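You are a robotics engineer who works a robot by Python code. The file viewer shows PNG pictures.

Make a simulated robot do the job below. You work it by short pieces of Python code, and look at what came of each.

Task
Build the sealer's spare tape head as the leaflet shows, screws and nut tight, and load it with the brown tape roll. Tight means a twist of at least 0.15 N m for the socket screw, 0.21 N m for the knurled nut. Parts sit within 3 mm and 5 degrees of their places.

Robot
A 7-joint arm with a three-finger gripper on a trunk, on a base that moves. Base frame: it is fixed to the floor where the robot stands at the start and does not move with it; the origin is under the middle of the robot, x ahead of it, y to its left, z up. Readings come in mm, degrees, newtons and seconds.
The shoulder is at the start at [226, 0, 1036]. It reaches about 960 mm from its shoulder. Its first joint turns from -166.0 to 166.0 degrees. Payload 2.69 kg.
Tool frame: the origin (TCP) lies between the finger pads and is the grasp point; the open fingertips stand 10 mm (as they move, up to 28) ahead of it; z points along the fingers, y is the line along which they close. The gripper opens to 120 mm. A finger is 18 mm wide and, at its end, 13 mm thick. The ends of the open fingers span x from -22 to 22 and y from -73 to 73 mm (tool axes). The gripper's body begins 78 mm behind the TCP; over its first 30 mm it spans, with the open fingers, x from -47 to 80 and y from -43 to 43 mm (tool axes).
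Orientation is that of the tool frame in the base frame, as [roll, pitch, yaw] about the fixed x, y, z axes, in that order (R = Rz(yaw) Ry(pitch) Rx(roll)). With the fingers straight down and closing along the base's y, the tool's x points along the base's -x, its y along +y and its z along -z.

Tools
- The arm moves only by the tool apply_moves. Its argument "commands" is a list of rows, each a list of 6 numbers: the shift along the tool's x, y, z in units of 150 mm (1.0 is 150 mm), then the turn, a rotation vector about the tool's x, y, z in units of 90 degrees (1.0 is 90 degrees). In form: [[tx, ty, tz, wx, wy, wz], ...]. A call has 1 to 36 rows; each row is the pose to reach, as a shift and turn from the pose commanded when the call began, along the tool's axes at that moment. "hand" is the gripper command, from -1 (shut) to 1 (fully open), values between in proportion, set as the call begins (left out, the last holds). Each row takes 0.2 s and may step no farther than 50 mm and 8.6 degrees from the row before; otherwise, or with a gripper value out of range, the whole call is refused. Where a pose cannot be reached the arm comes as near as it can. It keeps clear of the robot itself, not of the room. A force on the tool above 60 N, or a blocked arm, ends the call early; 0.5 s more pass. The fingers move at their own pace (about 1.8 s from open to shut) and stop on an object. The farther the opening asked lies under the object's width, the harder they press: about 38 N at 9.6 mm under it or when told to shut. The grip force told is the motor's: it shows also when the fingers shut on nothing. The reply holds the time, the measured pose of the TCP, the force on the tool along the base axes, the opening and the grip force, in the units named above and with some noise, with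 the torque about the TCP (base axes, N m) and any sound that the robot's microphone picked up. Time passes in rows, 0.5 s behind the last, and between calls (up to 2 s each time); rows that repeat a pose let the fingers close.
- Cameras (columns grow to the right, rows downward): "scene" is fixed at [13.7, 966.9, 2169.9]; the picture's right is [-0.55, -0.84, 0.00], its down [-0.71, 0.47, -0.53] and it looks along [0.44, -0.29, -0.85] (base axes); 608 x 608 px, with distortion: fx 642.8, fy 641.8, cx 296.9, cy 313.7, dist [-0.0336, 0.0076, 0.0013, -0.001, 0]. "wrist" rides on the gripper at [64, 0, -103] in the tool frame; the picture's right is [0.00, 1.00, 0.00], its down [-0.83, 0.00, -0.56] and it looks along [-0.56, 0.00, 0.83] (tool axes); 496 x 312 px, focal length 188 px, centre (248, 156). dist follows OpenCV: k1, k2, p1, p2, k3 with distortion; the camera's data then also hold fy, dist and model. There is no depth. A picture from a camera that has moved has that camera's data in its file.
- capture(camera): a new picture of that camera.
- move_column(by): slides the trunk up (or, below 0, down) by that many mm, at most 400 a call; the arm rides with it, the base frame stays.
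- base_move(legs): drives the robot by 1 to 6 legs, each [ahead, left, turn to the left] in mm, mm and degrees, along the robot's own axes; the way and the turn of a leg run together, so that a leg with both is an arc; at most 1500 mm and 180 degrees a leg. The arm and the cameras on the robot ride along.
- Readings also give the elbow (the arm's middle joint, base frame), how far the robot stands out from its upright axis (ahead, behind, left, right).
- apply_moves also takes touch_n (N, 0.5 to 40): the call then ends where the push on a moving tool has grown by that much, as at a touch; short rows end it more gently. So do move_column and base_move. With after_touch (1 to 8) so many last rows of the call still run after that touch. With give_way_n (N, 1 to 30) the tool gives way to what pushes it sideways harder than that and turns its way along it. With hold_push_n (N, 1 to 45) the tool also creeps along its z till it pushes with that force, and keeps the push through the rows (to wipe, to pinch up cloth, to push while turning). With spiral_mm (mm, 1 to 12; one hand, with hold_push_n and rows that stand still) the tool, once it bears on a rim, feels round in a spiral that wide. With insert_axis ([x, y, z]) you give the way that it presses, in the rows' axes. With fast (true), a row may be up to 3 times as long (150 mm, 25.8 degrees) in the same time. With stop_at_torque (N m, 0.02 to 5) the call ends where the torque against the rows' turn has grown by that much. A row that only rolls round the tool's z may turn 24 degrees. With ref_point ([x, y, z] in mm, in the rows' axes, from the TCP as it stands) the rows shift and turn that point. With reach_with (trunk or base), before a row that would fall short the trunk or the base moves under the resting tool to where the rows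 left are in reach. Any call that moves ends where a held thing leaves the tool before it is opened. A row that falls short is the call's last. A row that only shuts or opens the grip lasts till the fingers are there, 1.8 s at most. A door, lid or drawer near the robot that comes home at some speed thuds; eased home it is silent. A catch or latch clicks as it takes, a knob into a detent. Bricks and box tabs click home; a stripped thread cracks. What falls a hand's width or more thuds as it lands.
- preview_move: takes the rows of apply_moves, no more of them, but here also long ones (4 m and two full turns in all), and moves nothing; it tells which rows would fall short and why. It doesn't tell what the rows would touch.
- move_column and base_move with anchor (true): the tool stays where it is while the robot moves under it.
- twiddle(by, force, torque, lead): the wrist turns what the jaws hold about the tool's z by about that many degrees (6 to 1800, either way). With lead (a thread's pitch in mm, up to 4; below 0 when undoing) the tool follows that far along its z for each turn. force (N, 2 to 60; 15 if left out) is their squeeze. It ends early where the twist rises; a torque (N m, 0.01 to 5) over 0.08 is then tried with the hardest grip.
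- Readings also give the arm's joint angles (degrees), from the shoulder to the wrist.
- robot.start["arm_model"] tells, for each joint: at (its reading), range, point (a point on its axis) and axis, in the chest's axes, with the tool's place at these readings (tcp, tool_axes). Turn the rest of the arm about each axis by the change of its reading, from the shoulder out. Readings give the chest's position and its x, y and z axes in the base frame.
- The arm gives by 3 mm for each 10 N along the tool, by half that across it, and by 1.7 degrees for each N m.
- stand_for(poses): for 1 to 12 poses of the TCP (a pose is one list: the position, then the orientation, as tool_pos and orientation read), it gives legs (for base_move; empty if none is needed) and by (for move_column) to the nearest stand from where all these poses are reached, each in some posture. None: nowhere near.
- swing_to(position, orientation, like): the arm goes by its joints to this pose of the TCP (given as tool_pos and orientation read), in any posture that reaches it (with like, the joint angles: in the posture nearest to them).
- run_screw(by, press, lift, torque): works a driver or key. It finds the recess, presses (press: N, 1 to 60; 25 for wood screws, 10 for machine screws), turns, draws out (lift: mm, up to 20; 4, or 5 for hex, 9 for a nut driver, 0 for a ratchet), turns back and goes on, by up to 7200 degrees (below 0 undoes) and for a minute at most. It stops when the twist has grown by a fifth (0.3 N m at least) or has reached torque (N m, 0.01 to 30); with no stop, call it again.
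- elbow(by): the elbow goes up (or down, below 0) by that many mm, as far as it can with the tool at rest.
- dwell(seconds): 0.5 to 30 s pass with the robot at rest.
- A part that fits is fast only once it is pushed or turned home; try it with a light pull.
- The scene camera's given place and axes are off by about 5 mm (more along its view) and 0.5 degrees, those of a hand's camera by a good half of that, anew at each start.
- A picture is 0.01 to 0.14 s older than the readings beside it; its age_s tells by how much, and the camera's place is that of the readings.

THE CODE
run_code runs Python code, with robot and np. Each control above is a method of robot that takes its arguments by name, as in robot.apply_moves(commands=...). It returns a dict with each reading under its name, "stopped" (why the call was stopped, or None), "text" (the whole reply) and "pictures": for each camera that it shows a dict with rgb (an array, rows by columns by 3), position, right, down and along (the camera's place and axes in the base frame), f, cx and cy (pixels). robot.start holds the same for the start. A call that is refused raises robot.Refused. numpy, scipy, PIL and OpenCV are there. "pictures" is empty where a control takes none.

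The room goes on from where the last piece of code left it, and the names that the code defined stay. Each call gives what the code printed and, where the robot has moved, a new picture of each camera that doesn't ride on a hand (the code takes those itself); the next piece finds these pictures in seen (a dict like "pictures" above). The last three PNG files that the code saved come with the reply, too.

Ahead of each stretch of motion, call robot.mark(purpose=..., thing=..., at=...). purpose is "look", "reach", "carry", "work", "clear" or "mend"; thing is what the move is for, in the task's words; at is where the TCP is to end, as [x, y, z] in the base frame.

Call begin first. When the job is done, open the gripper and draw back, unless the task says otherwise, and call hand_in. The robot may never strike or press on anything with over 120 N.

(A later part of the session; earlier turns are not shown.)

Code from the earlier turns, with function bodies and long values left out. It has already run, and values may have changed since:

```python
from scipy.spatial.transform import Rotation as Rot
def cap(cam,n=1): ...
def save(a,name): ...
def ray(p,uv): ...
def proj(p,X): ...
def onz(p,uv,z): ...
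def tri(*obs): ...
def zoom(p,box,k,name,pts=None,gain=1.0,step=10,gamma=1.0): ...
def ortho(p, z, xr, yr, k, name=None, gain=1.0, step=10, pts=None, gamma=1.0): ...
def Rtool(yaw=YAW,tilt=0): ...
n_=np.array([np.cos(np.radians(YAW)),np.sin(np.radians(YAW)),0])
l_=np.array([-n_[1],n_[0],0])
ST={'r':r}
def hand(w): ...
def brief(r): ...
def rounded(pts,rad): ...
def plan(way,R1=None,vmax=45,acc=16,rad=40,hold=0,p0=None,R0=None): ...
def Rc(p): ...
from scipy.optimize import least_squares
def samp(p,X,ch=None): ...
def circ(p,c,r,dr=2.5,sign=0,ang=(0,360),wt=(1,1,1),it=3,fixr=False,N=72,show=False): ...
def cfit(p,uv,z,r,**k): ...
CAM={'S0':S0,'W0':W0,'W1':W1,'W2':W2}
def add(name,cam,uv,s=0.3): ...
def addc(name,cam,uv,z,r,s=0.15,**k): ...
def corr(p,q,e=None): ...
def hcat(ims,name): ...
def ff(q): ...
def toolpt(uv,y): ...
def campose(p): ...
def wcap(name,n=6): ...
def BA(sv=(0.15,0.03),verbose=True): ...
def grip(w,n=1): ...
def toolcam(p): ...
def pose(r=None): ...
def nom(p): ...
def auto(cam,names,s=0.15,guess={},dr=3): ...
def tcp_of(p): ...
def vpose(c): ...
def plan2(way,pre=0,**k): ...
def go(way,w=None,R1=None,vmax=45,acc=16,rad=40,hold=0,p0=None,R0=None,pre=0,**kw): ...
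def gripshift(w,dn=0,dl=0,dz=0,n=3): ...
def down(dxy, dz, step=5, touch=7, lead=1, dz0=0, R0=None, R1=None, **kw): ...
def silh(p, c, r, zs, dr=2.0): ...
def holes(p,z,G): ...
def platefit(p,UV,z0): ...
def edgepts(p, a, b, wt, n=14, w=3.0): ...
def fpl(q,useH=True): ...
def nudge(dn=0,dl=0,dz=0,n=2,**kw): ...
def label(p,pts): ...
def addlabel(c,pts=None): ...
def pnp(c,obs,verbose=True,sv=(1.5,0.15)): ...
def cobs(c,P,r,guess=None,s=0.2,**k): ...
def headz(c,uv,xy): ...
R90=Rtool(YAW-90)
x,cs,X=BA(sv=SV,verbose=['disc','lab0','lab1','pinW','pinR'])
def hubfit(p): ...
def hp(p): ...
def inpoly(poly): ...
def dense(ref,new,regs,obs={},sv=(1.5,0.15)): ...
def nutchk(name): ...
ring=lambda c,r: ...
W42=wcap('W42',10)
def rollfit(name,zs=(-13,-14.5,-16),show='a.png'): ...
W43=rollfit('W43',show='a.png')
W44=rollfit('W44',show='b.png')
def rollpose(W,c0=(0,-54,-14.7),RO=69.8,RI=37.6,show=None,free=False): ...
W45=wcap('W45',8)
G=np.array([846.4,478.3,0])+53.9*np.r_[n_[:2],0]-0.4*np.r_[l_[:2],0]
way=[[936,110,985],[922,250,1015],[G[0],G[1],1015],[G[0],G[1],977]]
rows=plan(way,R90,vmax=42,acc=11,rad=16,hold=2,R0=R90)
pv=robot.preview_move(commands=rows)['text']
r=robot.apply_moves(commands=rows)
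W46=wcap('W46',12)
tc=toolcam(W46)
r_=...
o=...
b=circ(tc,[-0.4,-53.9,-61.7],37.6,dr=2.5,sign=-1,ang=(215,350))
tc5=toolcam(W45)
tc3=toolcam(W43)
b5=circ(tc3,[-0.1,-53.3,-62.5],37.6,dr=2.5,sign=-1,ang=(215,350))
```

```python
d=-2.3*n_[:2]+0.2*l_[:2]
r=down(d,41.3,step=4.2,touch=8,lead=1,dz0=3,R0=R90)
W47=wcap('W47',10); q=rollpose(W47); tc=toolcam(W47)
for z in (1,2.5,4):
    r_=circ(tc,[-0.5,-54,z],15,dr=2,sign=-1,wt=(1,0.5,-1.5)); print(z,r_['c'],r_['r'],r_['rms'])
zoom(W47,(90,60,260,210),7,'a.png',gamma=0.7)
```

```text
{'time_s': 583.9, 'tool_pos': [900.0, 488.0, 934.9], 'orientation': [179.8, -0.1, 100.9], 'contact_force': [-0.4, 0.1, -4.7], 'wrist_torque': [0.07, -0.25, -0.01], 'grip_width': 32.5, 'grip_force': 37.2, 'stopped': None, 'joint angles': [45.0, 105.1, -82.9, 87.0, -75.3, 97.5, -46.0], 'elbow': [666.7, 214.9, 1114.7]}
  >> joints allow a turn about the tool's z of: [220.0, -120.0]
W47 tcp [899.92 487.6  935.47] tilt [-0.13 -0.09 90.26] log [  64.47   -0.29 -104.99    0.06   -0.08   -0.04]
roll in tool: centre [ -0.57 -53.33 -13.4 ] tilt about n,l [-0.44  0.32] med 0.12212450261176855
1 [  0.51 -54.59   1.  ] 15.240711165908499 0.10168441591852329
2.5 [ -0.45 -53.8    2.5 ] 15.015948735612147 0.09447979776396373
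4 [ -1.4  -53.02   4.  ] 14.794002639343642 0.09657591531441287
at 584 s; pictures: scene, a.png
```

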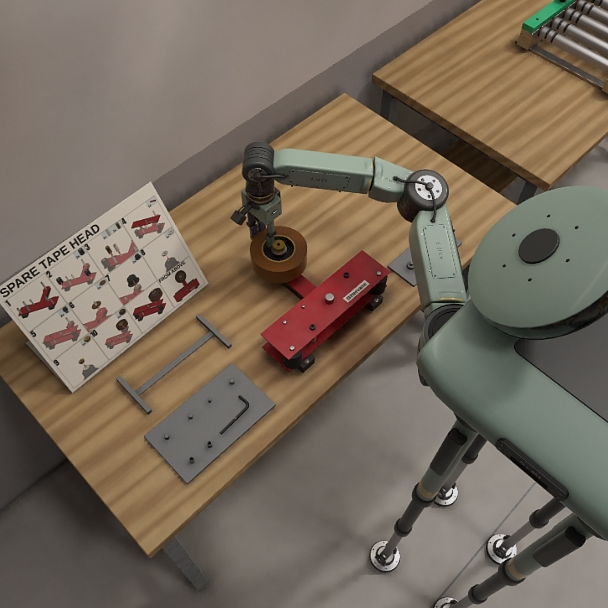

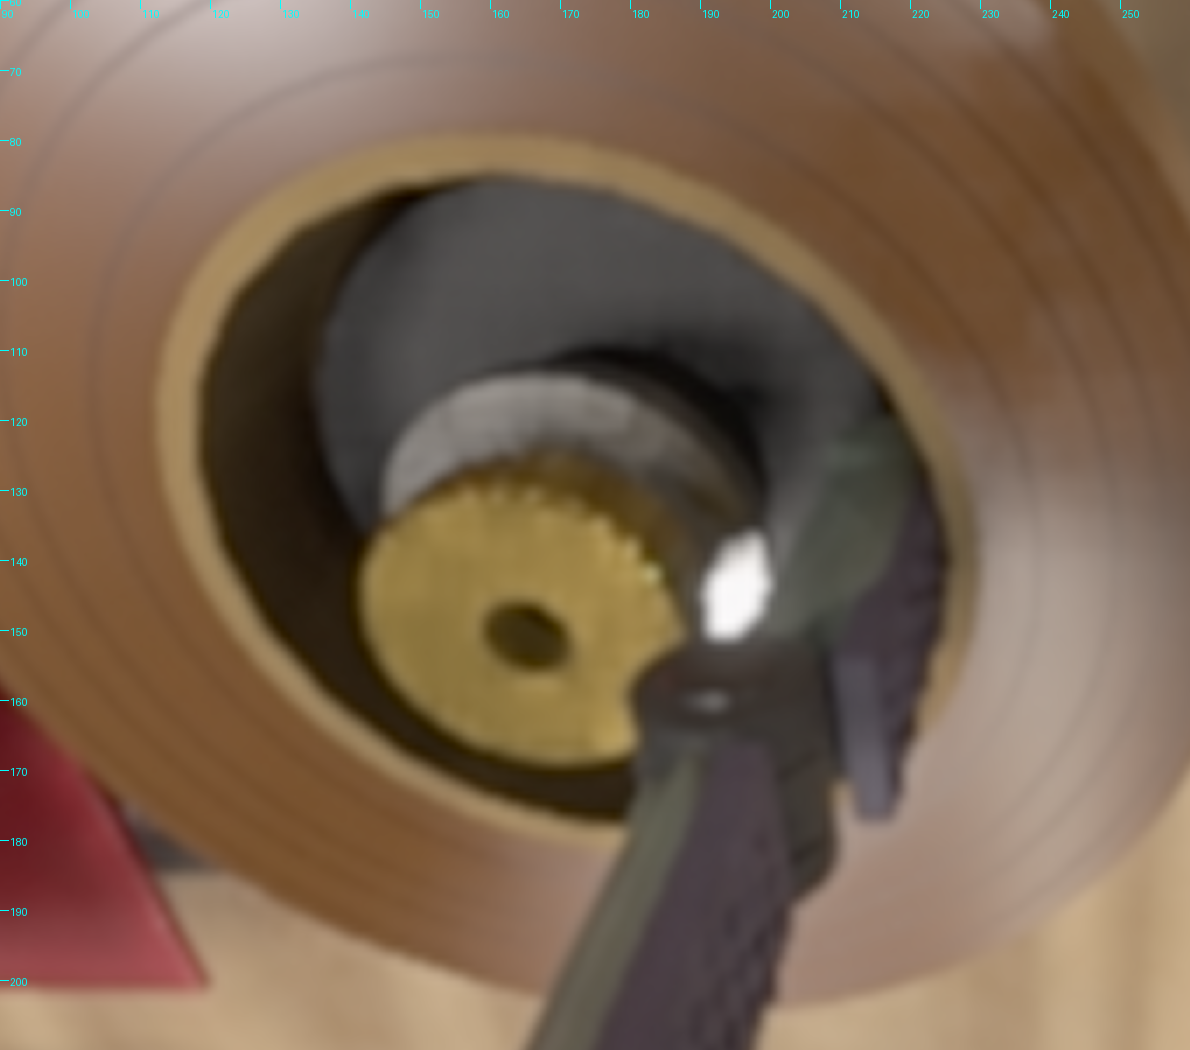

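```python
robot.mark(purpose='clear',thing='brown tape roll',at=[899.5,488.2,990])
r=grip(37,n=2)
W48=wcap('W48',12)
q=rollpose(W48,c0=(-0.5,-53.8,-33),show='b.png')
zoom(W48,(90,60,260,210),7,'a.png',gamma=0.7)
```

```text
{'time_s': 584.7, 'tool_pos': [899.7, 489.0, 936.4], 'orientation': [179.7, -0.1, 100.9], 'contact_force': [-0.4, -0.6, -1.1], 'wrist_torque': [0.01, -0.06, -0.01], 'grip_width': 36.9, 'grip_force': 0.1, 'stopped': None, 'joint angles': [45.0, 105.1, -82.9, 87.1, -75.3, 97.5, -45.8], 'elbow': [666.7, 214.9, 1114.7]}
  >> mean force: [-0.3, 0.08, -1.48]
  >> joints allow a turn about the tool's z of: [220.0, -120.0]
W48 tcp [899.28 488.12 934.8 ] tilt [-0.22 -0.21 90.25] log [  64.09   -0.8  -102.79    0.02   -0.09   -0.05]
roll in tool: centre [ -0.67 -52.82 -31.69] tilt about n,l [-0.87  0.39] med 0.11376404120530736
at 585 s; pictures: scene, b.png, a.png
```

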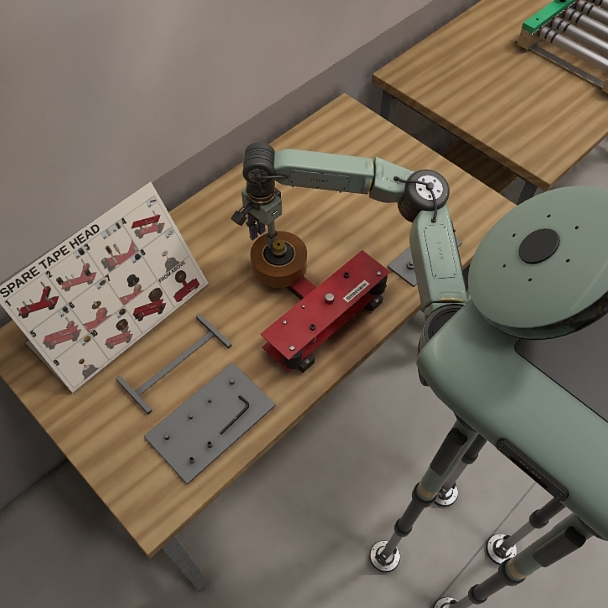

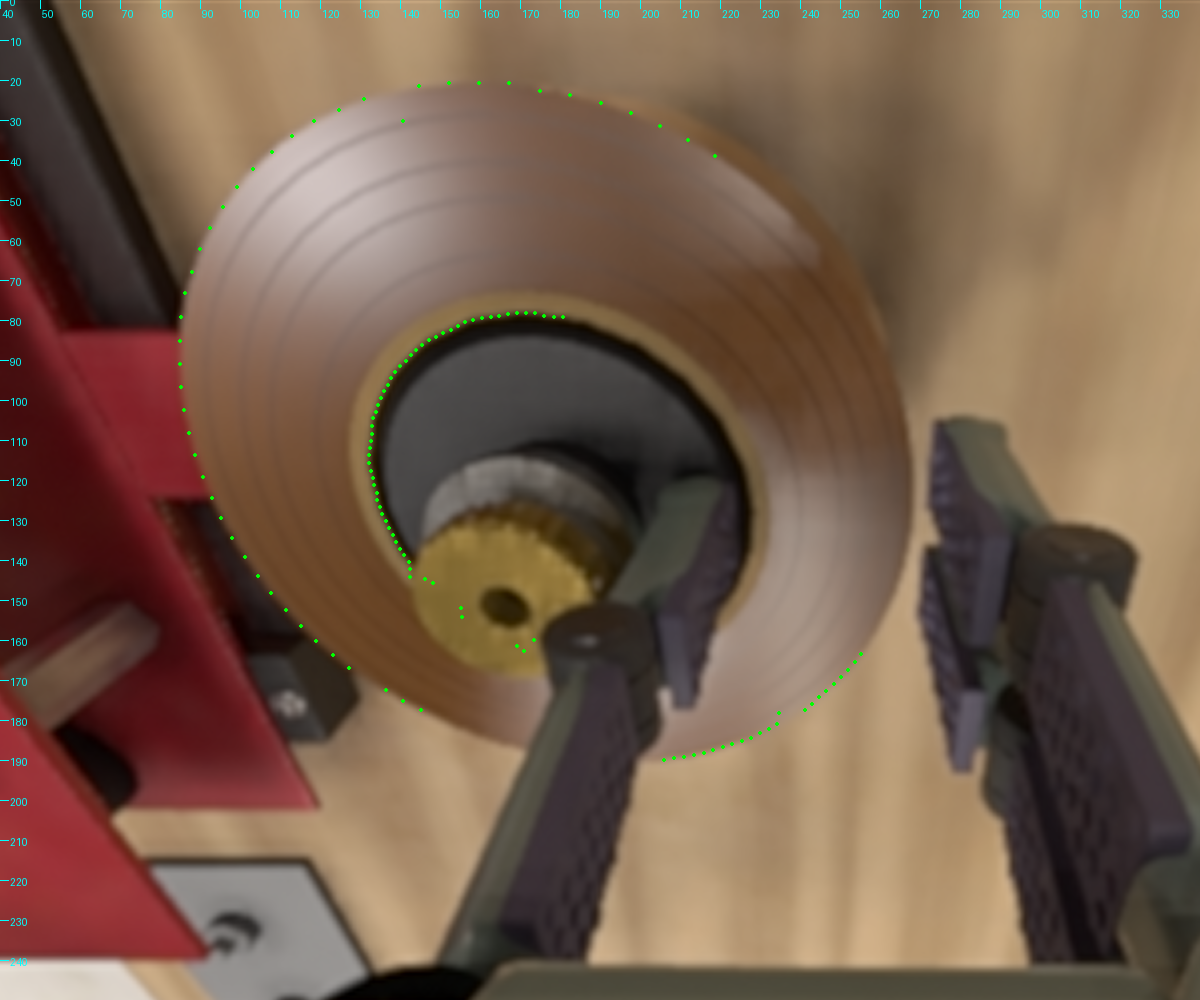

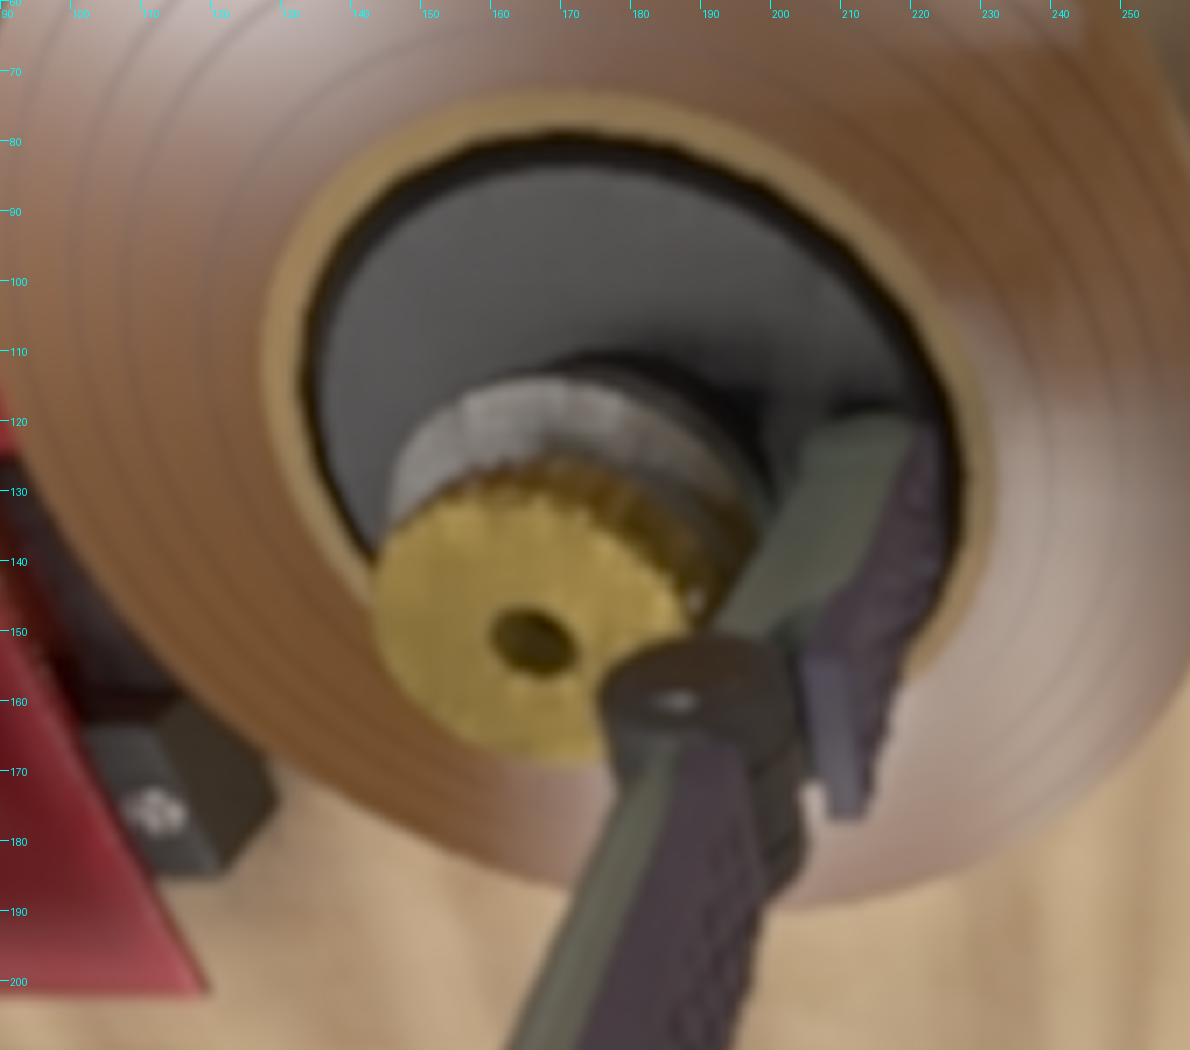

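```python
W48=wcap('W48',14); tc=toolcam(W48)
def rr(tc,zs,c=(-0.5,-53.5)):
    for z in zs:
        h=circ(tc,[c[0],c[1],z],37.6,dr=2.0,sign=1,ang=(110,275)); o=circ(tc,[c[0],c[1],z],69.8,dr=3,ang=[(185,240),(240,295),(20,55)]); print(z,h['c'],round(h['r'],2),round(h['rms'],2),h['n'],o['c'],round(o['r'],2),round(o['rms'],2),o['n'])
    return h,o
h,o=rr(tc,(-31,-32.5,-34,-35.5))
print('on bench W42 (tcp z 910.5/911), W43'); rr(toolcam(W42),(-45.2,),(-0.6,-52.8)); rr(toolcam(W43),(-14.5,),(-0.1,-53.3))
for z in (1,2.5,4):
    r_=circ(tc,[0,-53,z],4,dr=1.5,sign=1); print('nut hole',z,r_['c'],r_['r'])
for z in (-30,-31.5,-33):
    r_=circ(tc,[0,-53,z],34.3,dr=1.6,sign=-1,ang=(130,270)); print('hub top',z,r_['c'],r_['r'],r_['rms'])
# hub on the bench (W29): flange top against the bench
p=nom(CAM['W29']); print(CAM['W29']['tcp'],X['hub'])
t29=toolcam(CAM['W29'])
for z in (-44,-46,-48,-50,-52):
    r_=circ(t29,[-6,0,z],50,dr=5,ang=(100,260)); r_=circ(t29,r_['c'],r_['r'],ang=(100,260)); print('flange',z,r_['c'],r_['r'],r_['rms'])
for z in (-4,-2,0,2,4):
    r_=circ(t29,[-6,0,z],34.5,dr=4,ang=(-70,70)); r_=circ(t29,r_['c'],r_['r'],dr=1.5,ang=(-80,80)); print('top',z,r_['c'],r_['r'],r_['rms'])
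zoom(W48,(60,0,300,220),5,'a.png',gamma=0.7,pts=proj(tc,np.r_[h['E'],o['E']]))
```

```text
W48 tcp [899.28 488.12 934.8 ] tilt [-0.22 -0.21 90.25] log [  64.09   -0.8  -102.79    0.02   -0.09   -0.05]
-31 [ -1.19 -53.07 -31.  ] 37.05 0.07 72 [ -1.   -53.61 -31.  ] 69.31 0.09 72
-32.5 [ -0.48 -53.66 -32.5 ] 37.45 0.06 72 [ -0.28 -54.19 -32.5 ] 70.07 0.09 72
-34 [  0.24 -54.24 -34.  ] 37.86 0.07 72 [  0.44 -54.78 -34.  ] 70.84 0.09 71
-35.5 [  0.94 -54.82 -35.5 ] 38.26 0.07 72 [  1.15 -55.38 -35.5 ] 71.58 0.1 71
on bench W42 (tcp z 910.5/911), W43
-45.2 [ -0.36 -52.75 -45.2 ] 37.8 0.05 70 [ -0.52 -52.71 -45.2 ] 70.01 0.01 68
-14.5 [  0.02 -53.25 -14.5 ] 37.7 0.07 69 [ -0.2  -53.35 -14.5 ] 69.72 0.05 70
nut hole 1 [  1.34 -54.21   1.  ] 3.9923397676360026
nut hole 2.5 [  0.36 -53.44   2.5 ] 3.935857689908495
nut hole 4 [ -0.61 -52.66   4.  ] 3.8792940592107987
hub top -30 [ -0.39 -53.09 -30.  ] 34.28803647700588 0.04504898093356147
hub top -31.5 [  0.32 -53.67 -31.5 ] 34.657567022654334 0.045776443382432155
hub top -33 [  1.07 -54.25 -33.  ] 35.04853566099348 0.04653415168805353
[922.28 186.59 869.98] [922.36 185.59 883.03]
flange -44 [ -2.29  -0.83 -44.  ] 47.73972537685747 0.08651448950639562
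flange -46 [ -1.43  -0.84 -46.  ] 48.37933803638237 0.08566229887338395
flange -48 [ -0.55  -0.85 -48.  ] 49.037116110902005 0.08619967017864383
flange -50 [  0.28  -0.85 -50.  ] 49.657127832155304 0.08762647200744311
flange -52 [  1.13  -0.88 -52.  ] 50.28696740044254 0.09049318194240641
top -4 [ 1.68 -1.2  -4.  ] 36.099006292861766 0.10002169001602468
top -2 [ 0.47 -1.18 -2.  ] 35.41230860049702 0.09924760451517911
top 0 [-0.8  -1.16  0.  ] 34.77471861536697 0.10115266856185201
top 2 [-2.04 -1.14  2.  ] 34.11030678502215 0.10062352673045183
top 4 [-3.26 -1.12  4.  ] 33.43393101352336 0.10220108553551585
at 585 s; pictures: a.png
```

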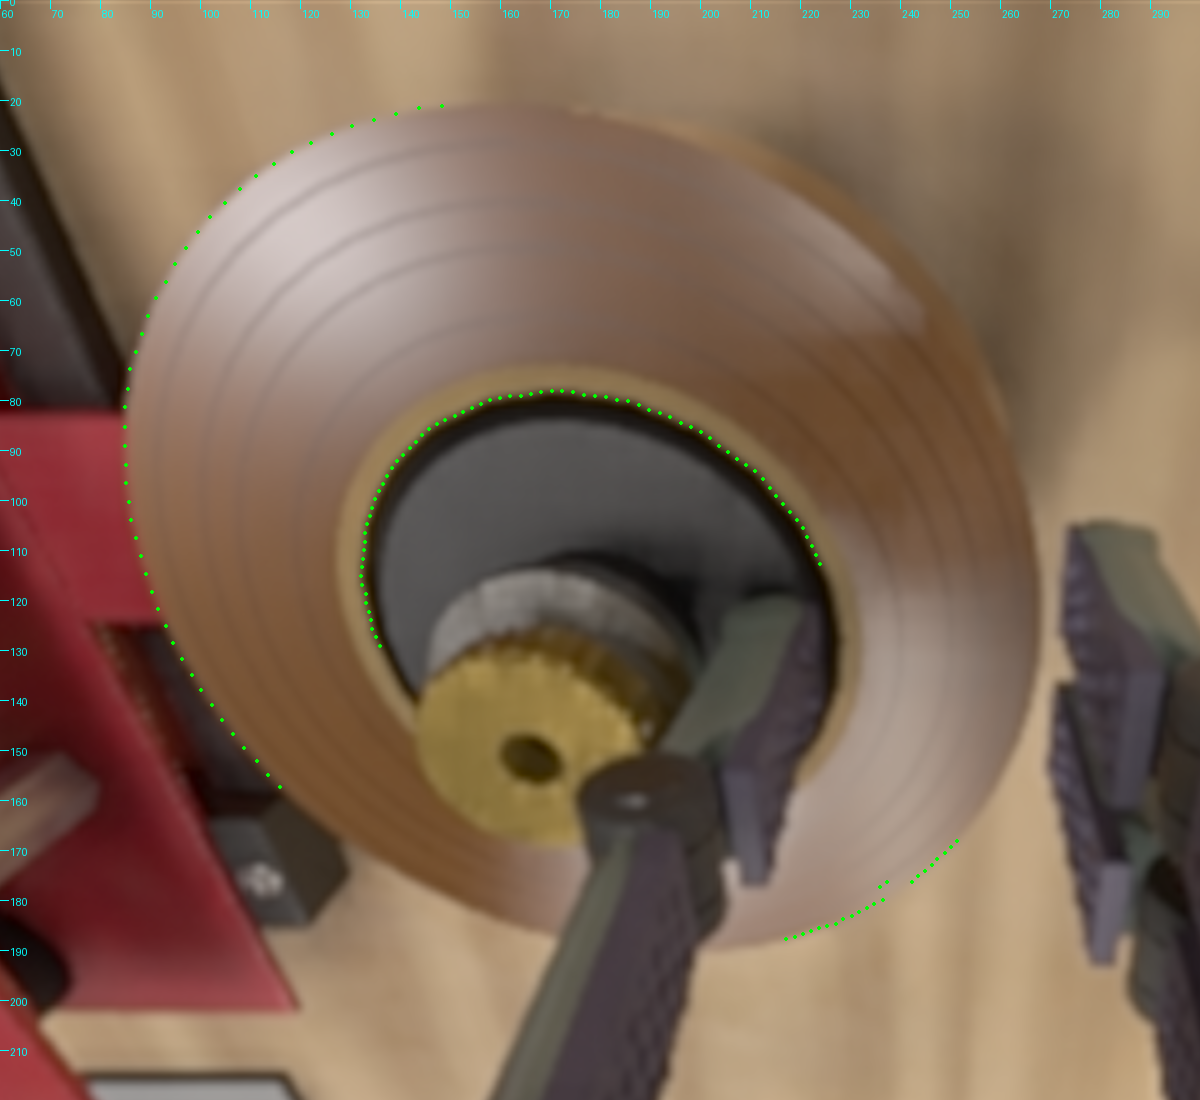

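```python
robot.mark(purpose='clear',thing='brown tape roll',at=[790,510,1090])
rows=[[0,y/150,-z/150,0,0,0] for y,z in ((1.5,8),(3,24),(3,44))]
r=robot.apply_moves(commands=rows); ST['r']=r; brief(r)
p0,_=pose()
rows=plan([p0+[-10,2,55],[790,510,1090]],R90,R0=R90,rad=30)
pv=robot.preview_move(commands=rows)['text']; print(len(rows),pv)
assert 'would fall short' not in pv
r=robot.apply_moves(commands=rows,hand=1); ST['r']=r; brief(r)
W49=wcap('W49',10)
zoom(W49,(60,0,400,240),4,'a.png',step=50,gamma=0.8)
S=cap('scene',10)
zoom(S,(100,170,470,490),3,'b.png',step=50)
zoom(S,(0,175,215,395),5,'c.png',step=50)
```

```text
{'time_s': 585.8, 'tool_pos': [901.8, 488.4, 980.5], 'orientation': [179.8, -0.1, 100.9], 'contact_force': [0.2, -0.6, 0.9], 'wrist_torque': [0.02, -0.03, -0.03], 'grip_width': 36.9, 'grip_force': 0.0, 'stopped': None, 'joint angles': [43.6, 108.3, -80.6, 82.7, -72.8, 101.1, -47.6], 'elbow': [662.9, 228.5, 1135.6]}
  >> joints allow a turn about the tool's z of: [220.0, -120.0]
6 every row is in reach
{'time_s': 587.4, 'tool_pos': [790.2, 510.4, 1090.2], 'orientation': [179.7, 0.0, 100.9], 'contact_force': [-0.6, -0.5, -0.7], 'wrist_torque': [0.03, 0.04, -0.01], 'grip_width': 119.6, 'grip_force': 0.1, 'stopped': None, 'joint angles': [48.8, 117.9, -67.5, 93.3, -59.4, 108.0, -34.8], 'elbow': [626.7, 215.1, 1200.9]}
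  >> joints allow a turn about the tool's z of: [210.0, -140.0]
W49 tcp [ 790.43  511.7  1089.92] tilt [-0.12 -0.29 90.3 ] log [  66.13    0.35 -104.1     0.04   -0.11    0.  ]
at 587 s; pictures: scene, a.png, b.png, c.png
```

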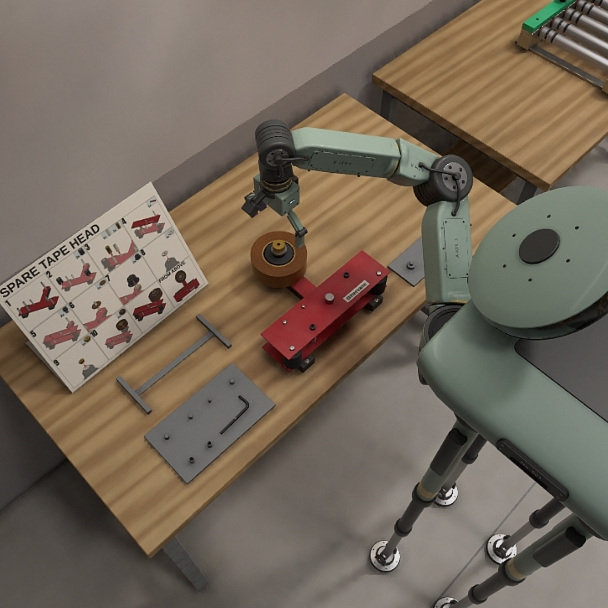

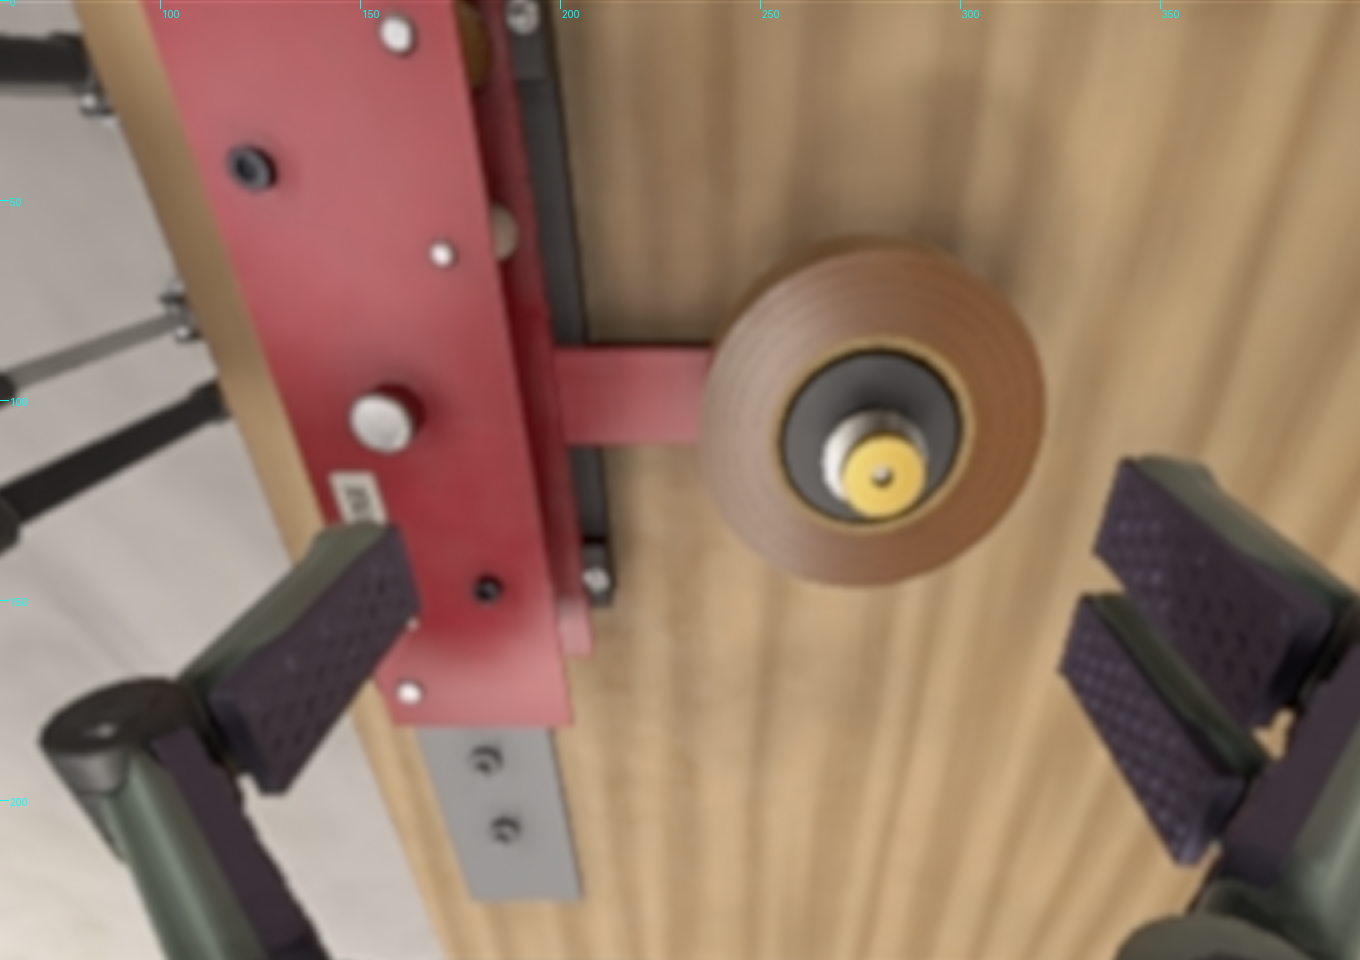

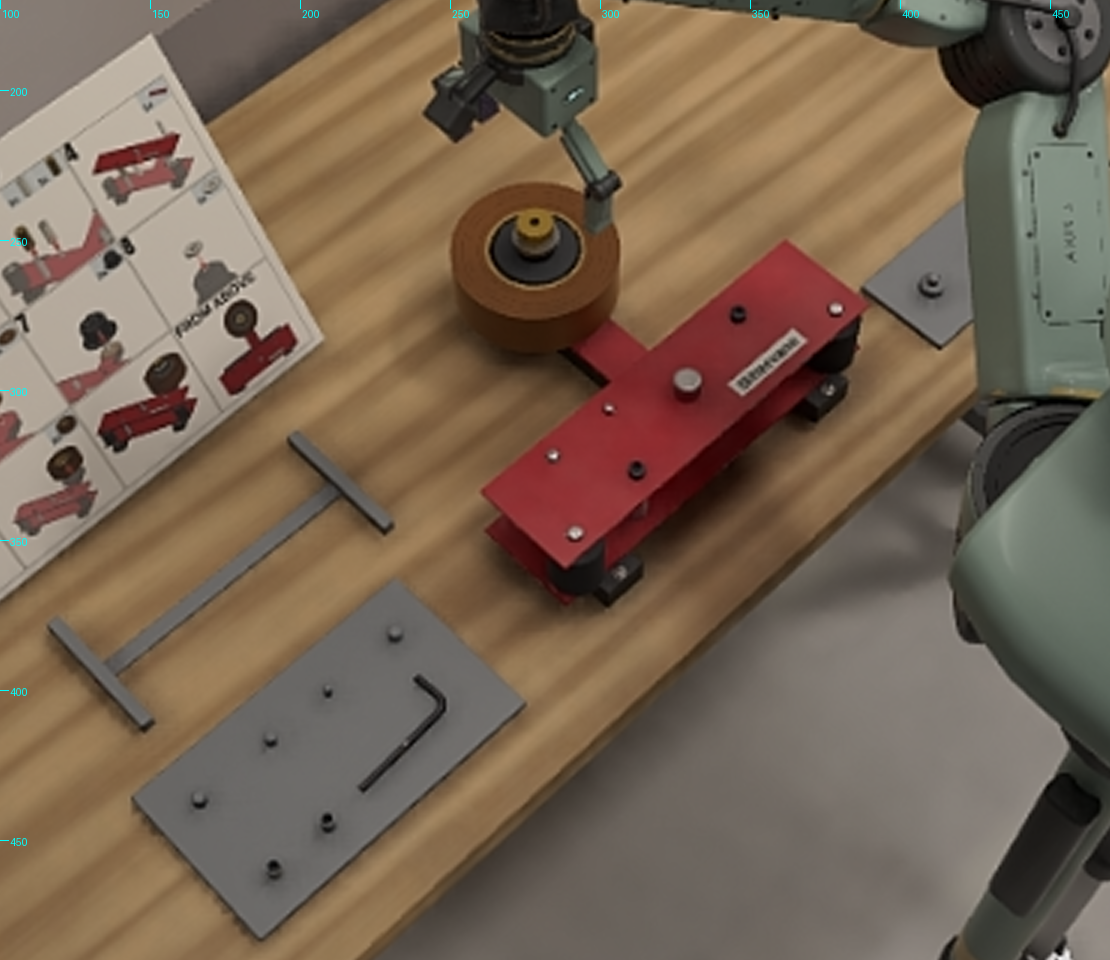

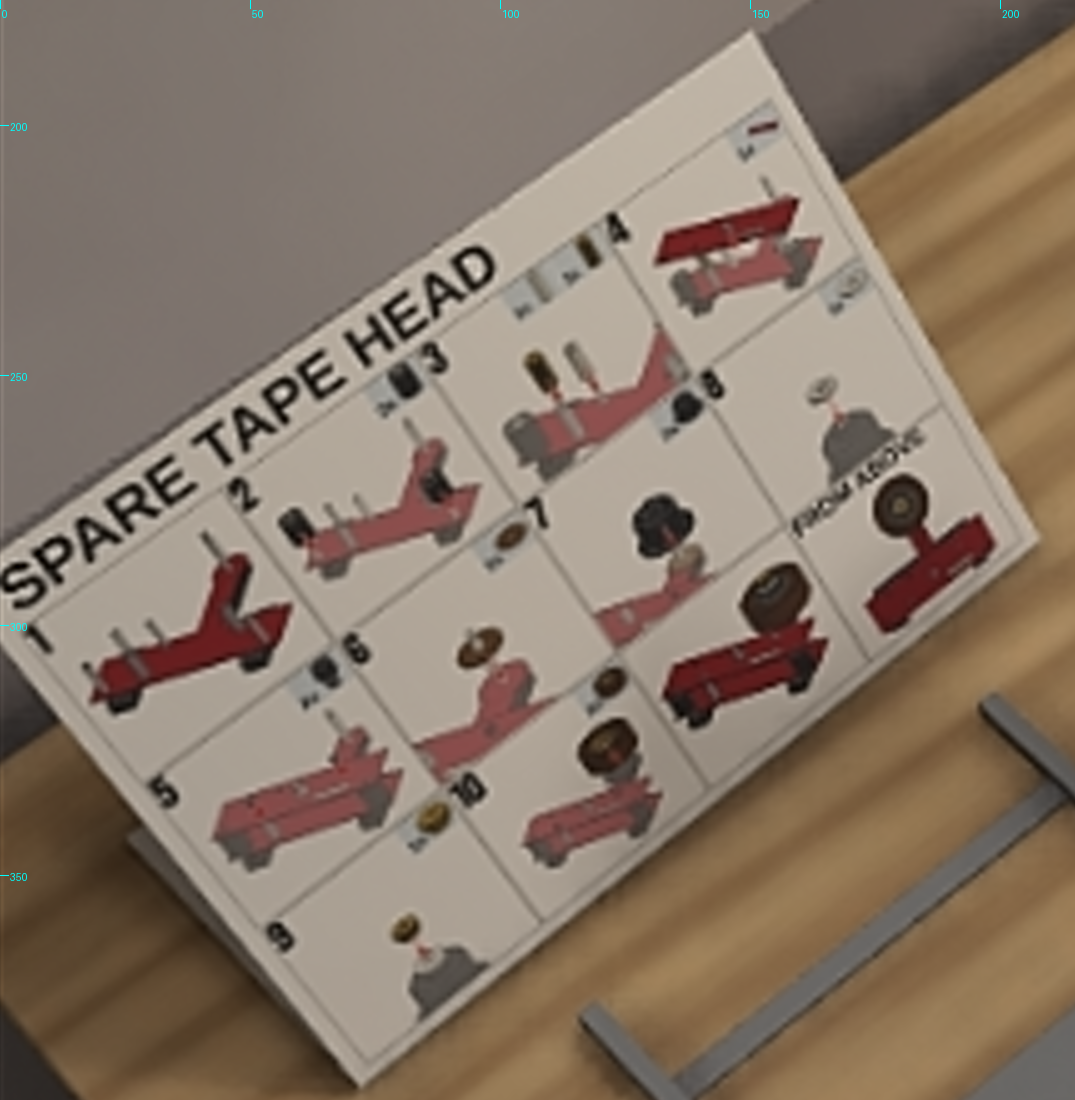

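Request:
hand_in()

```text
Handed in.
```

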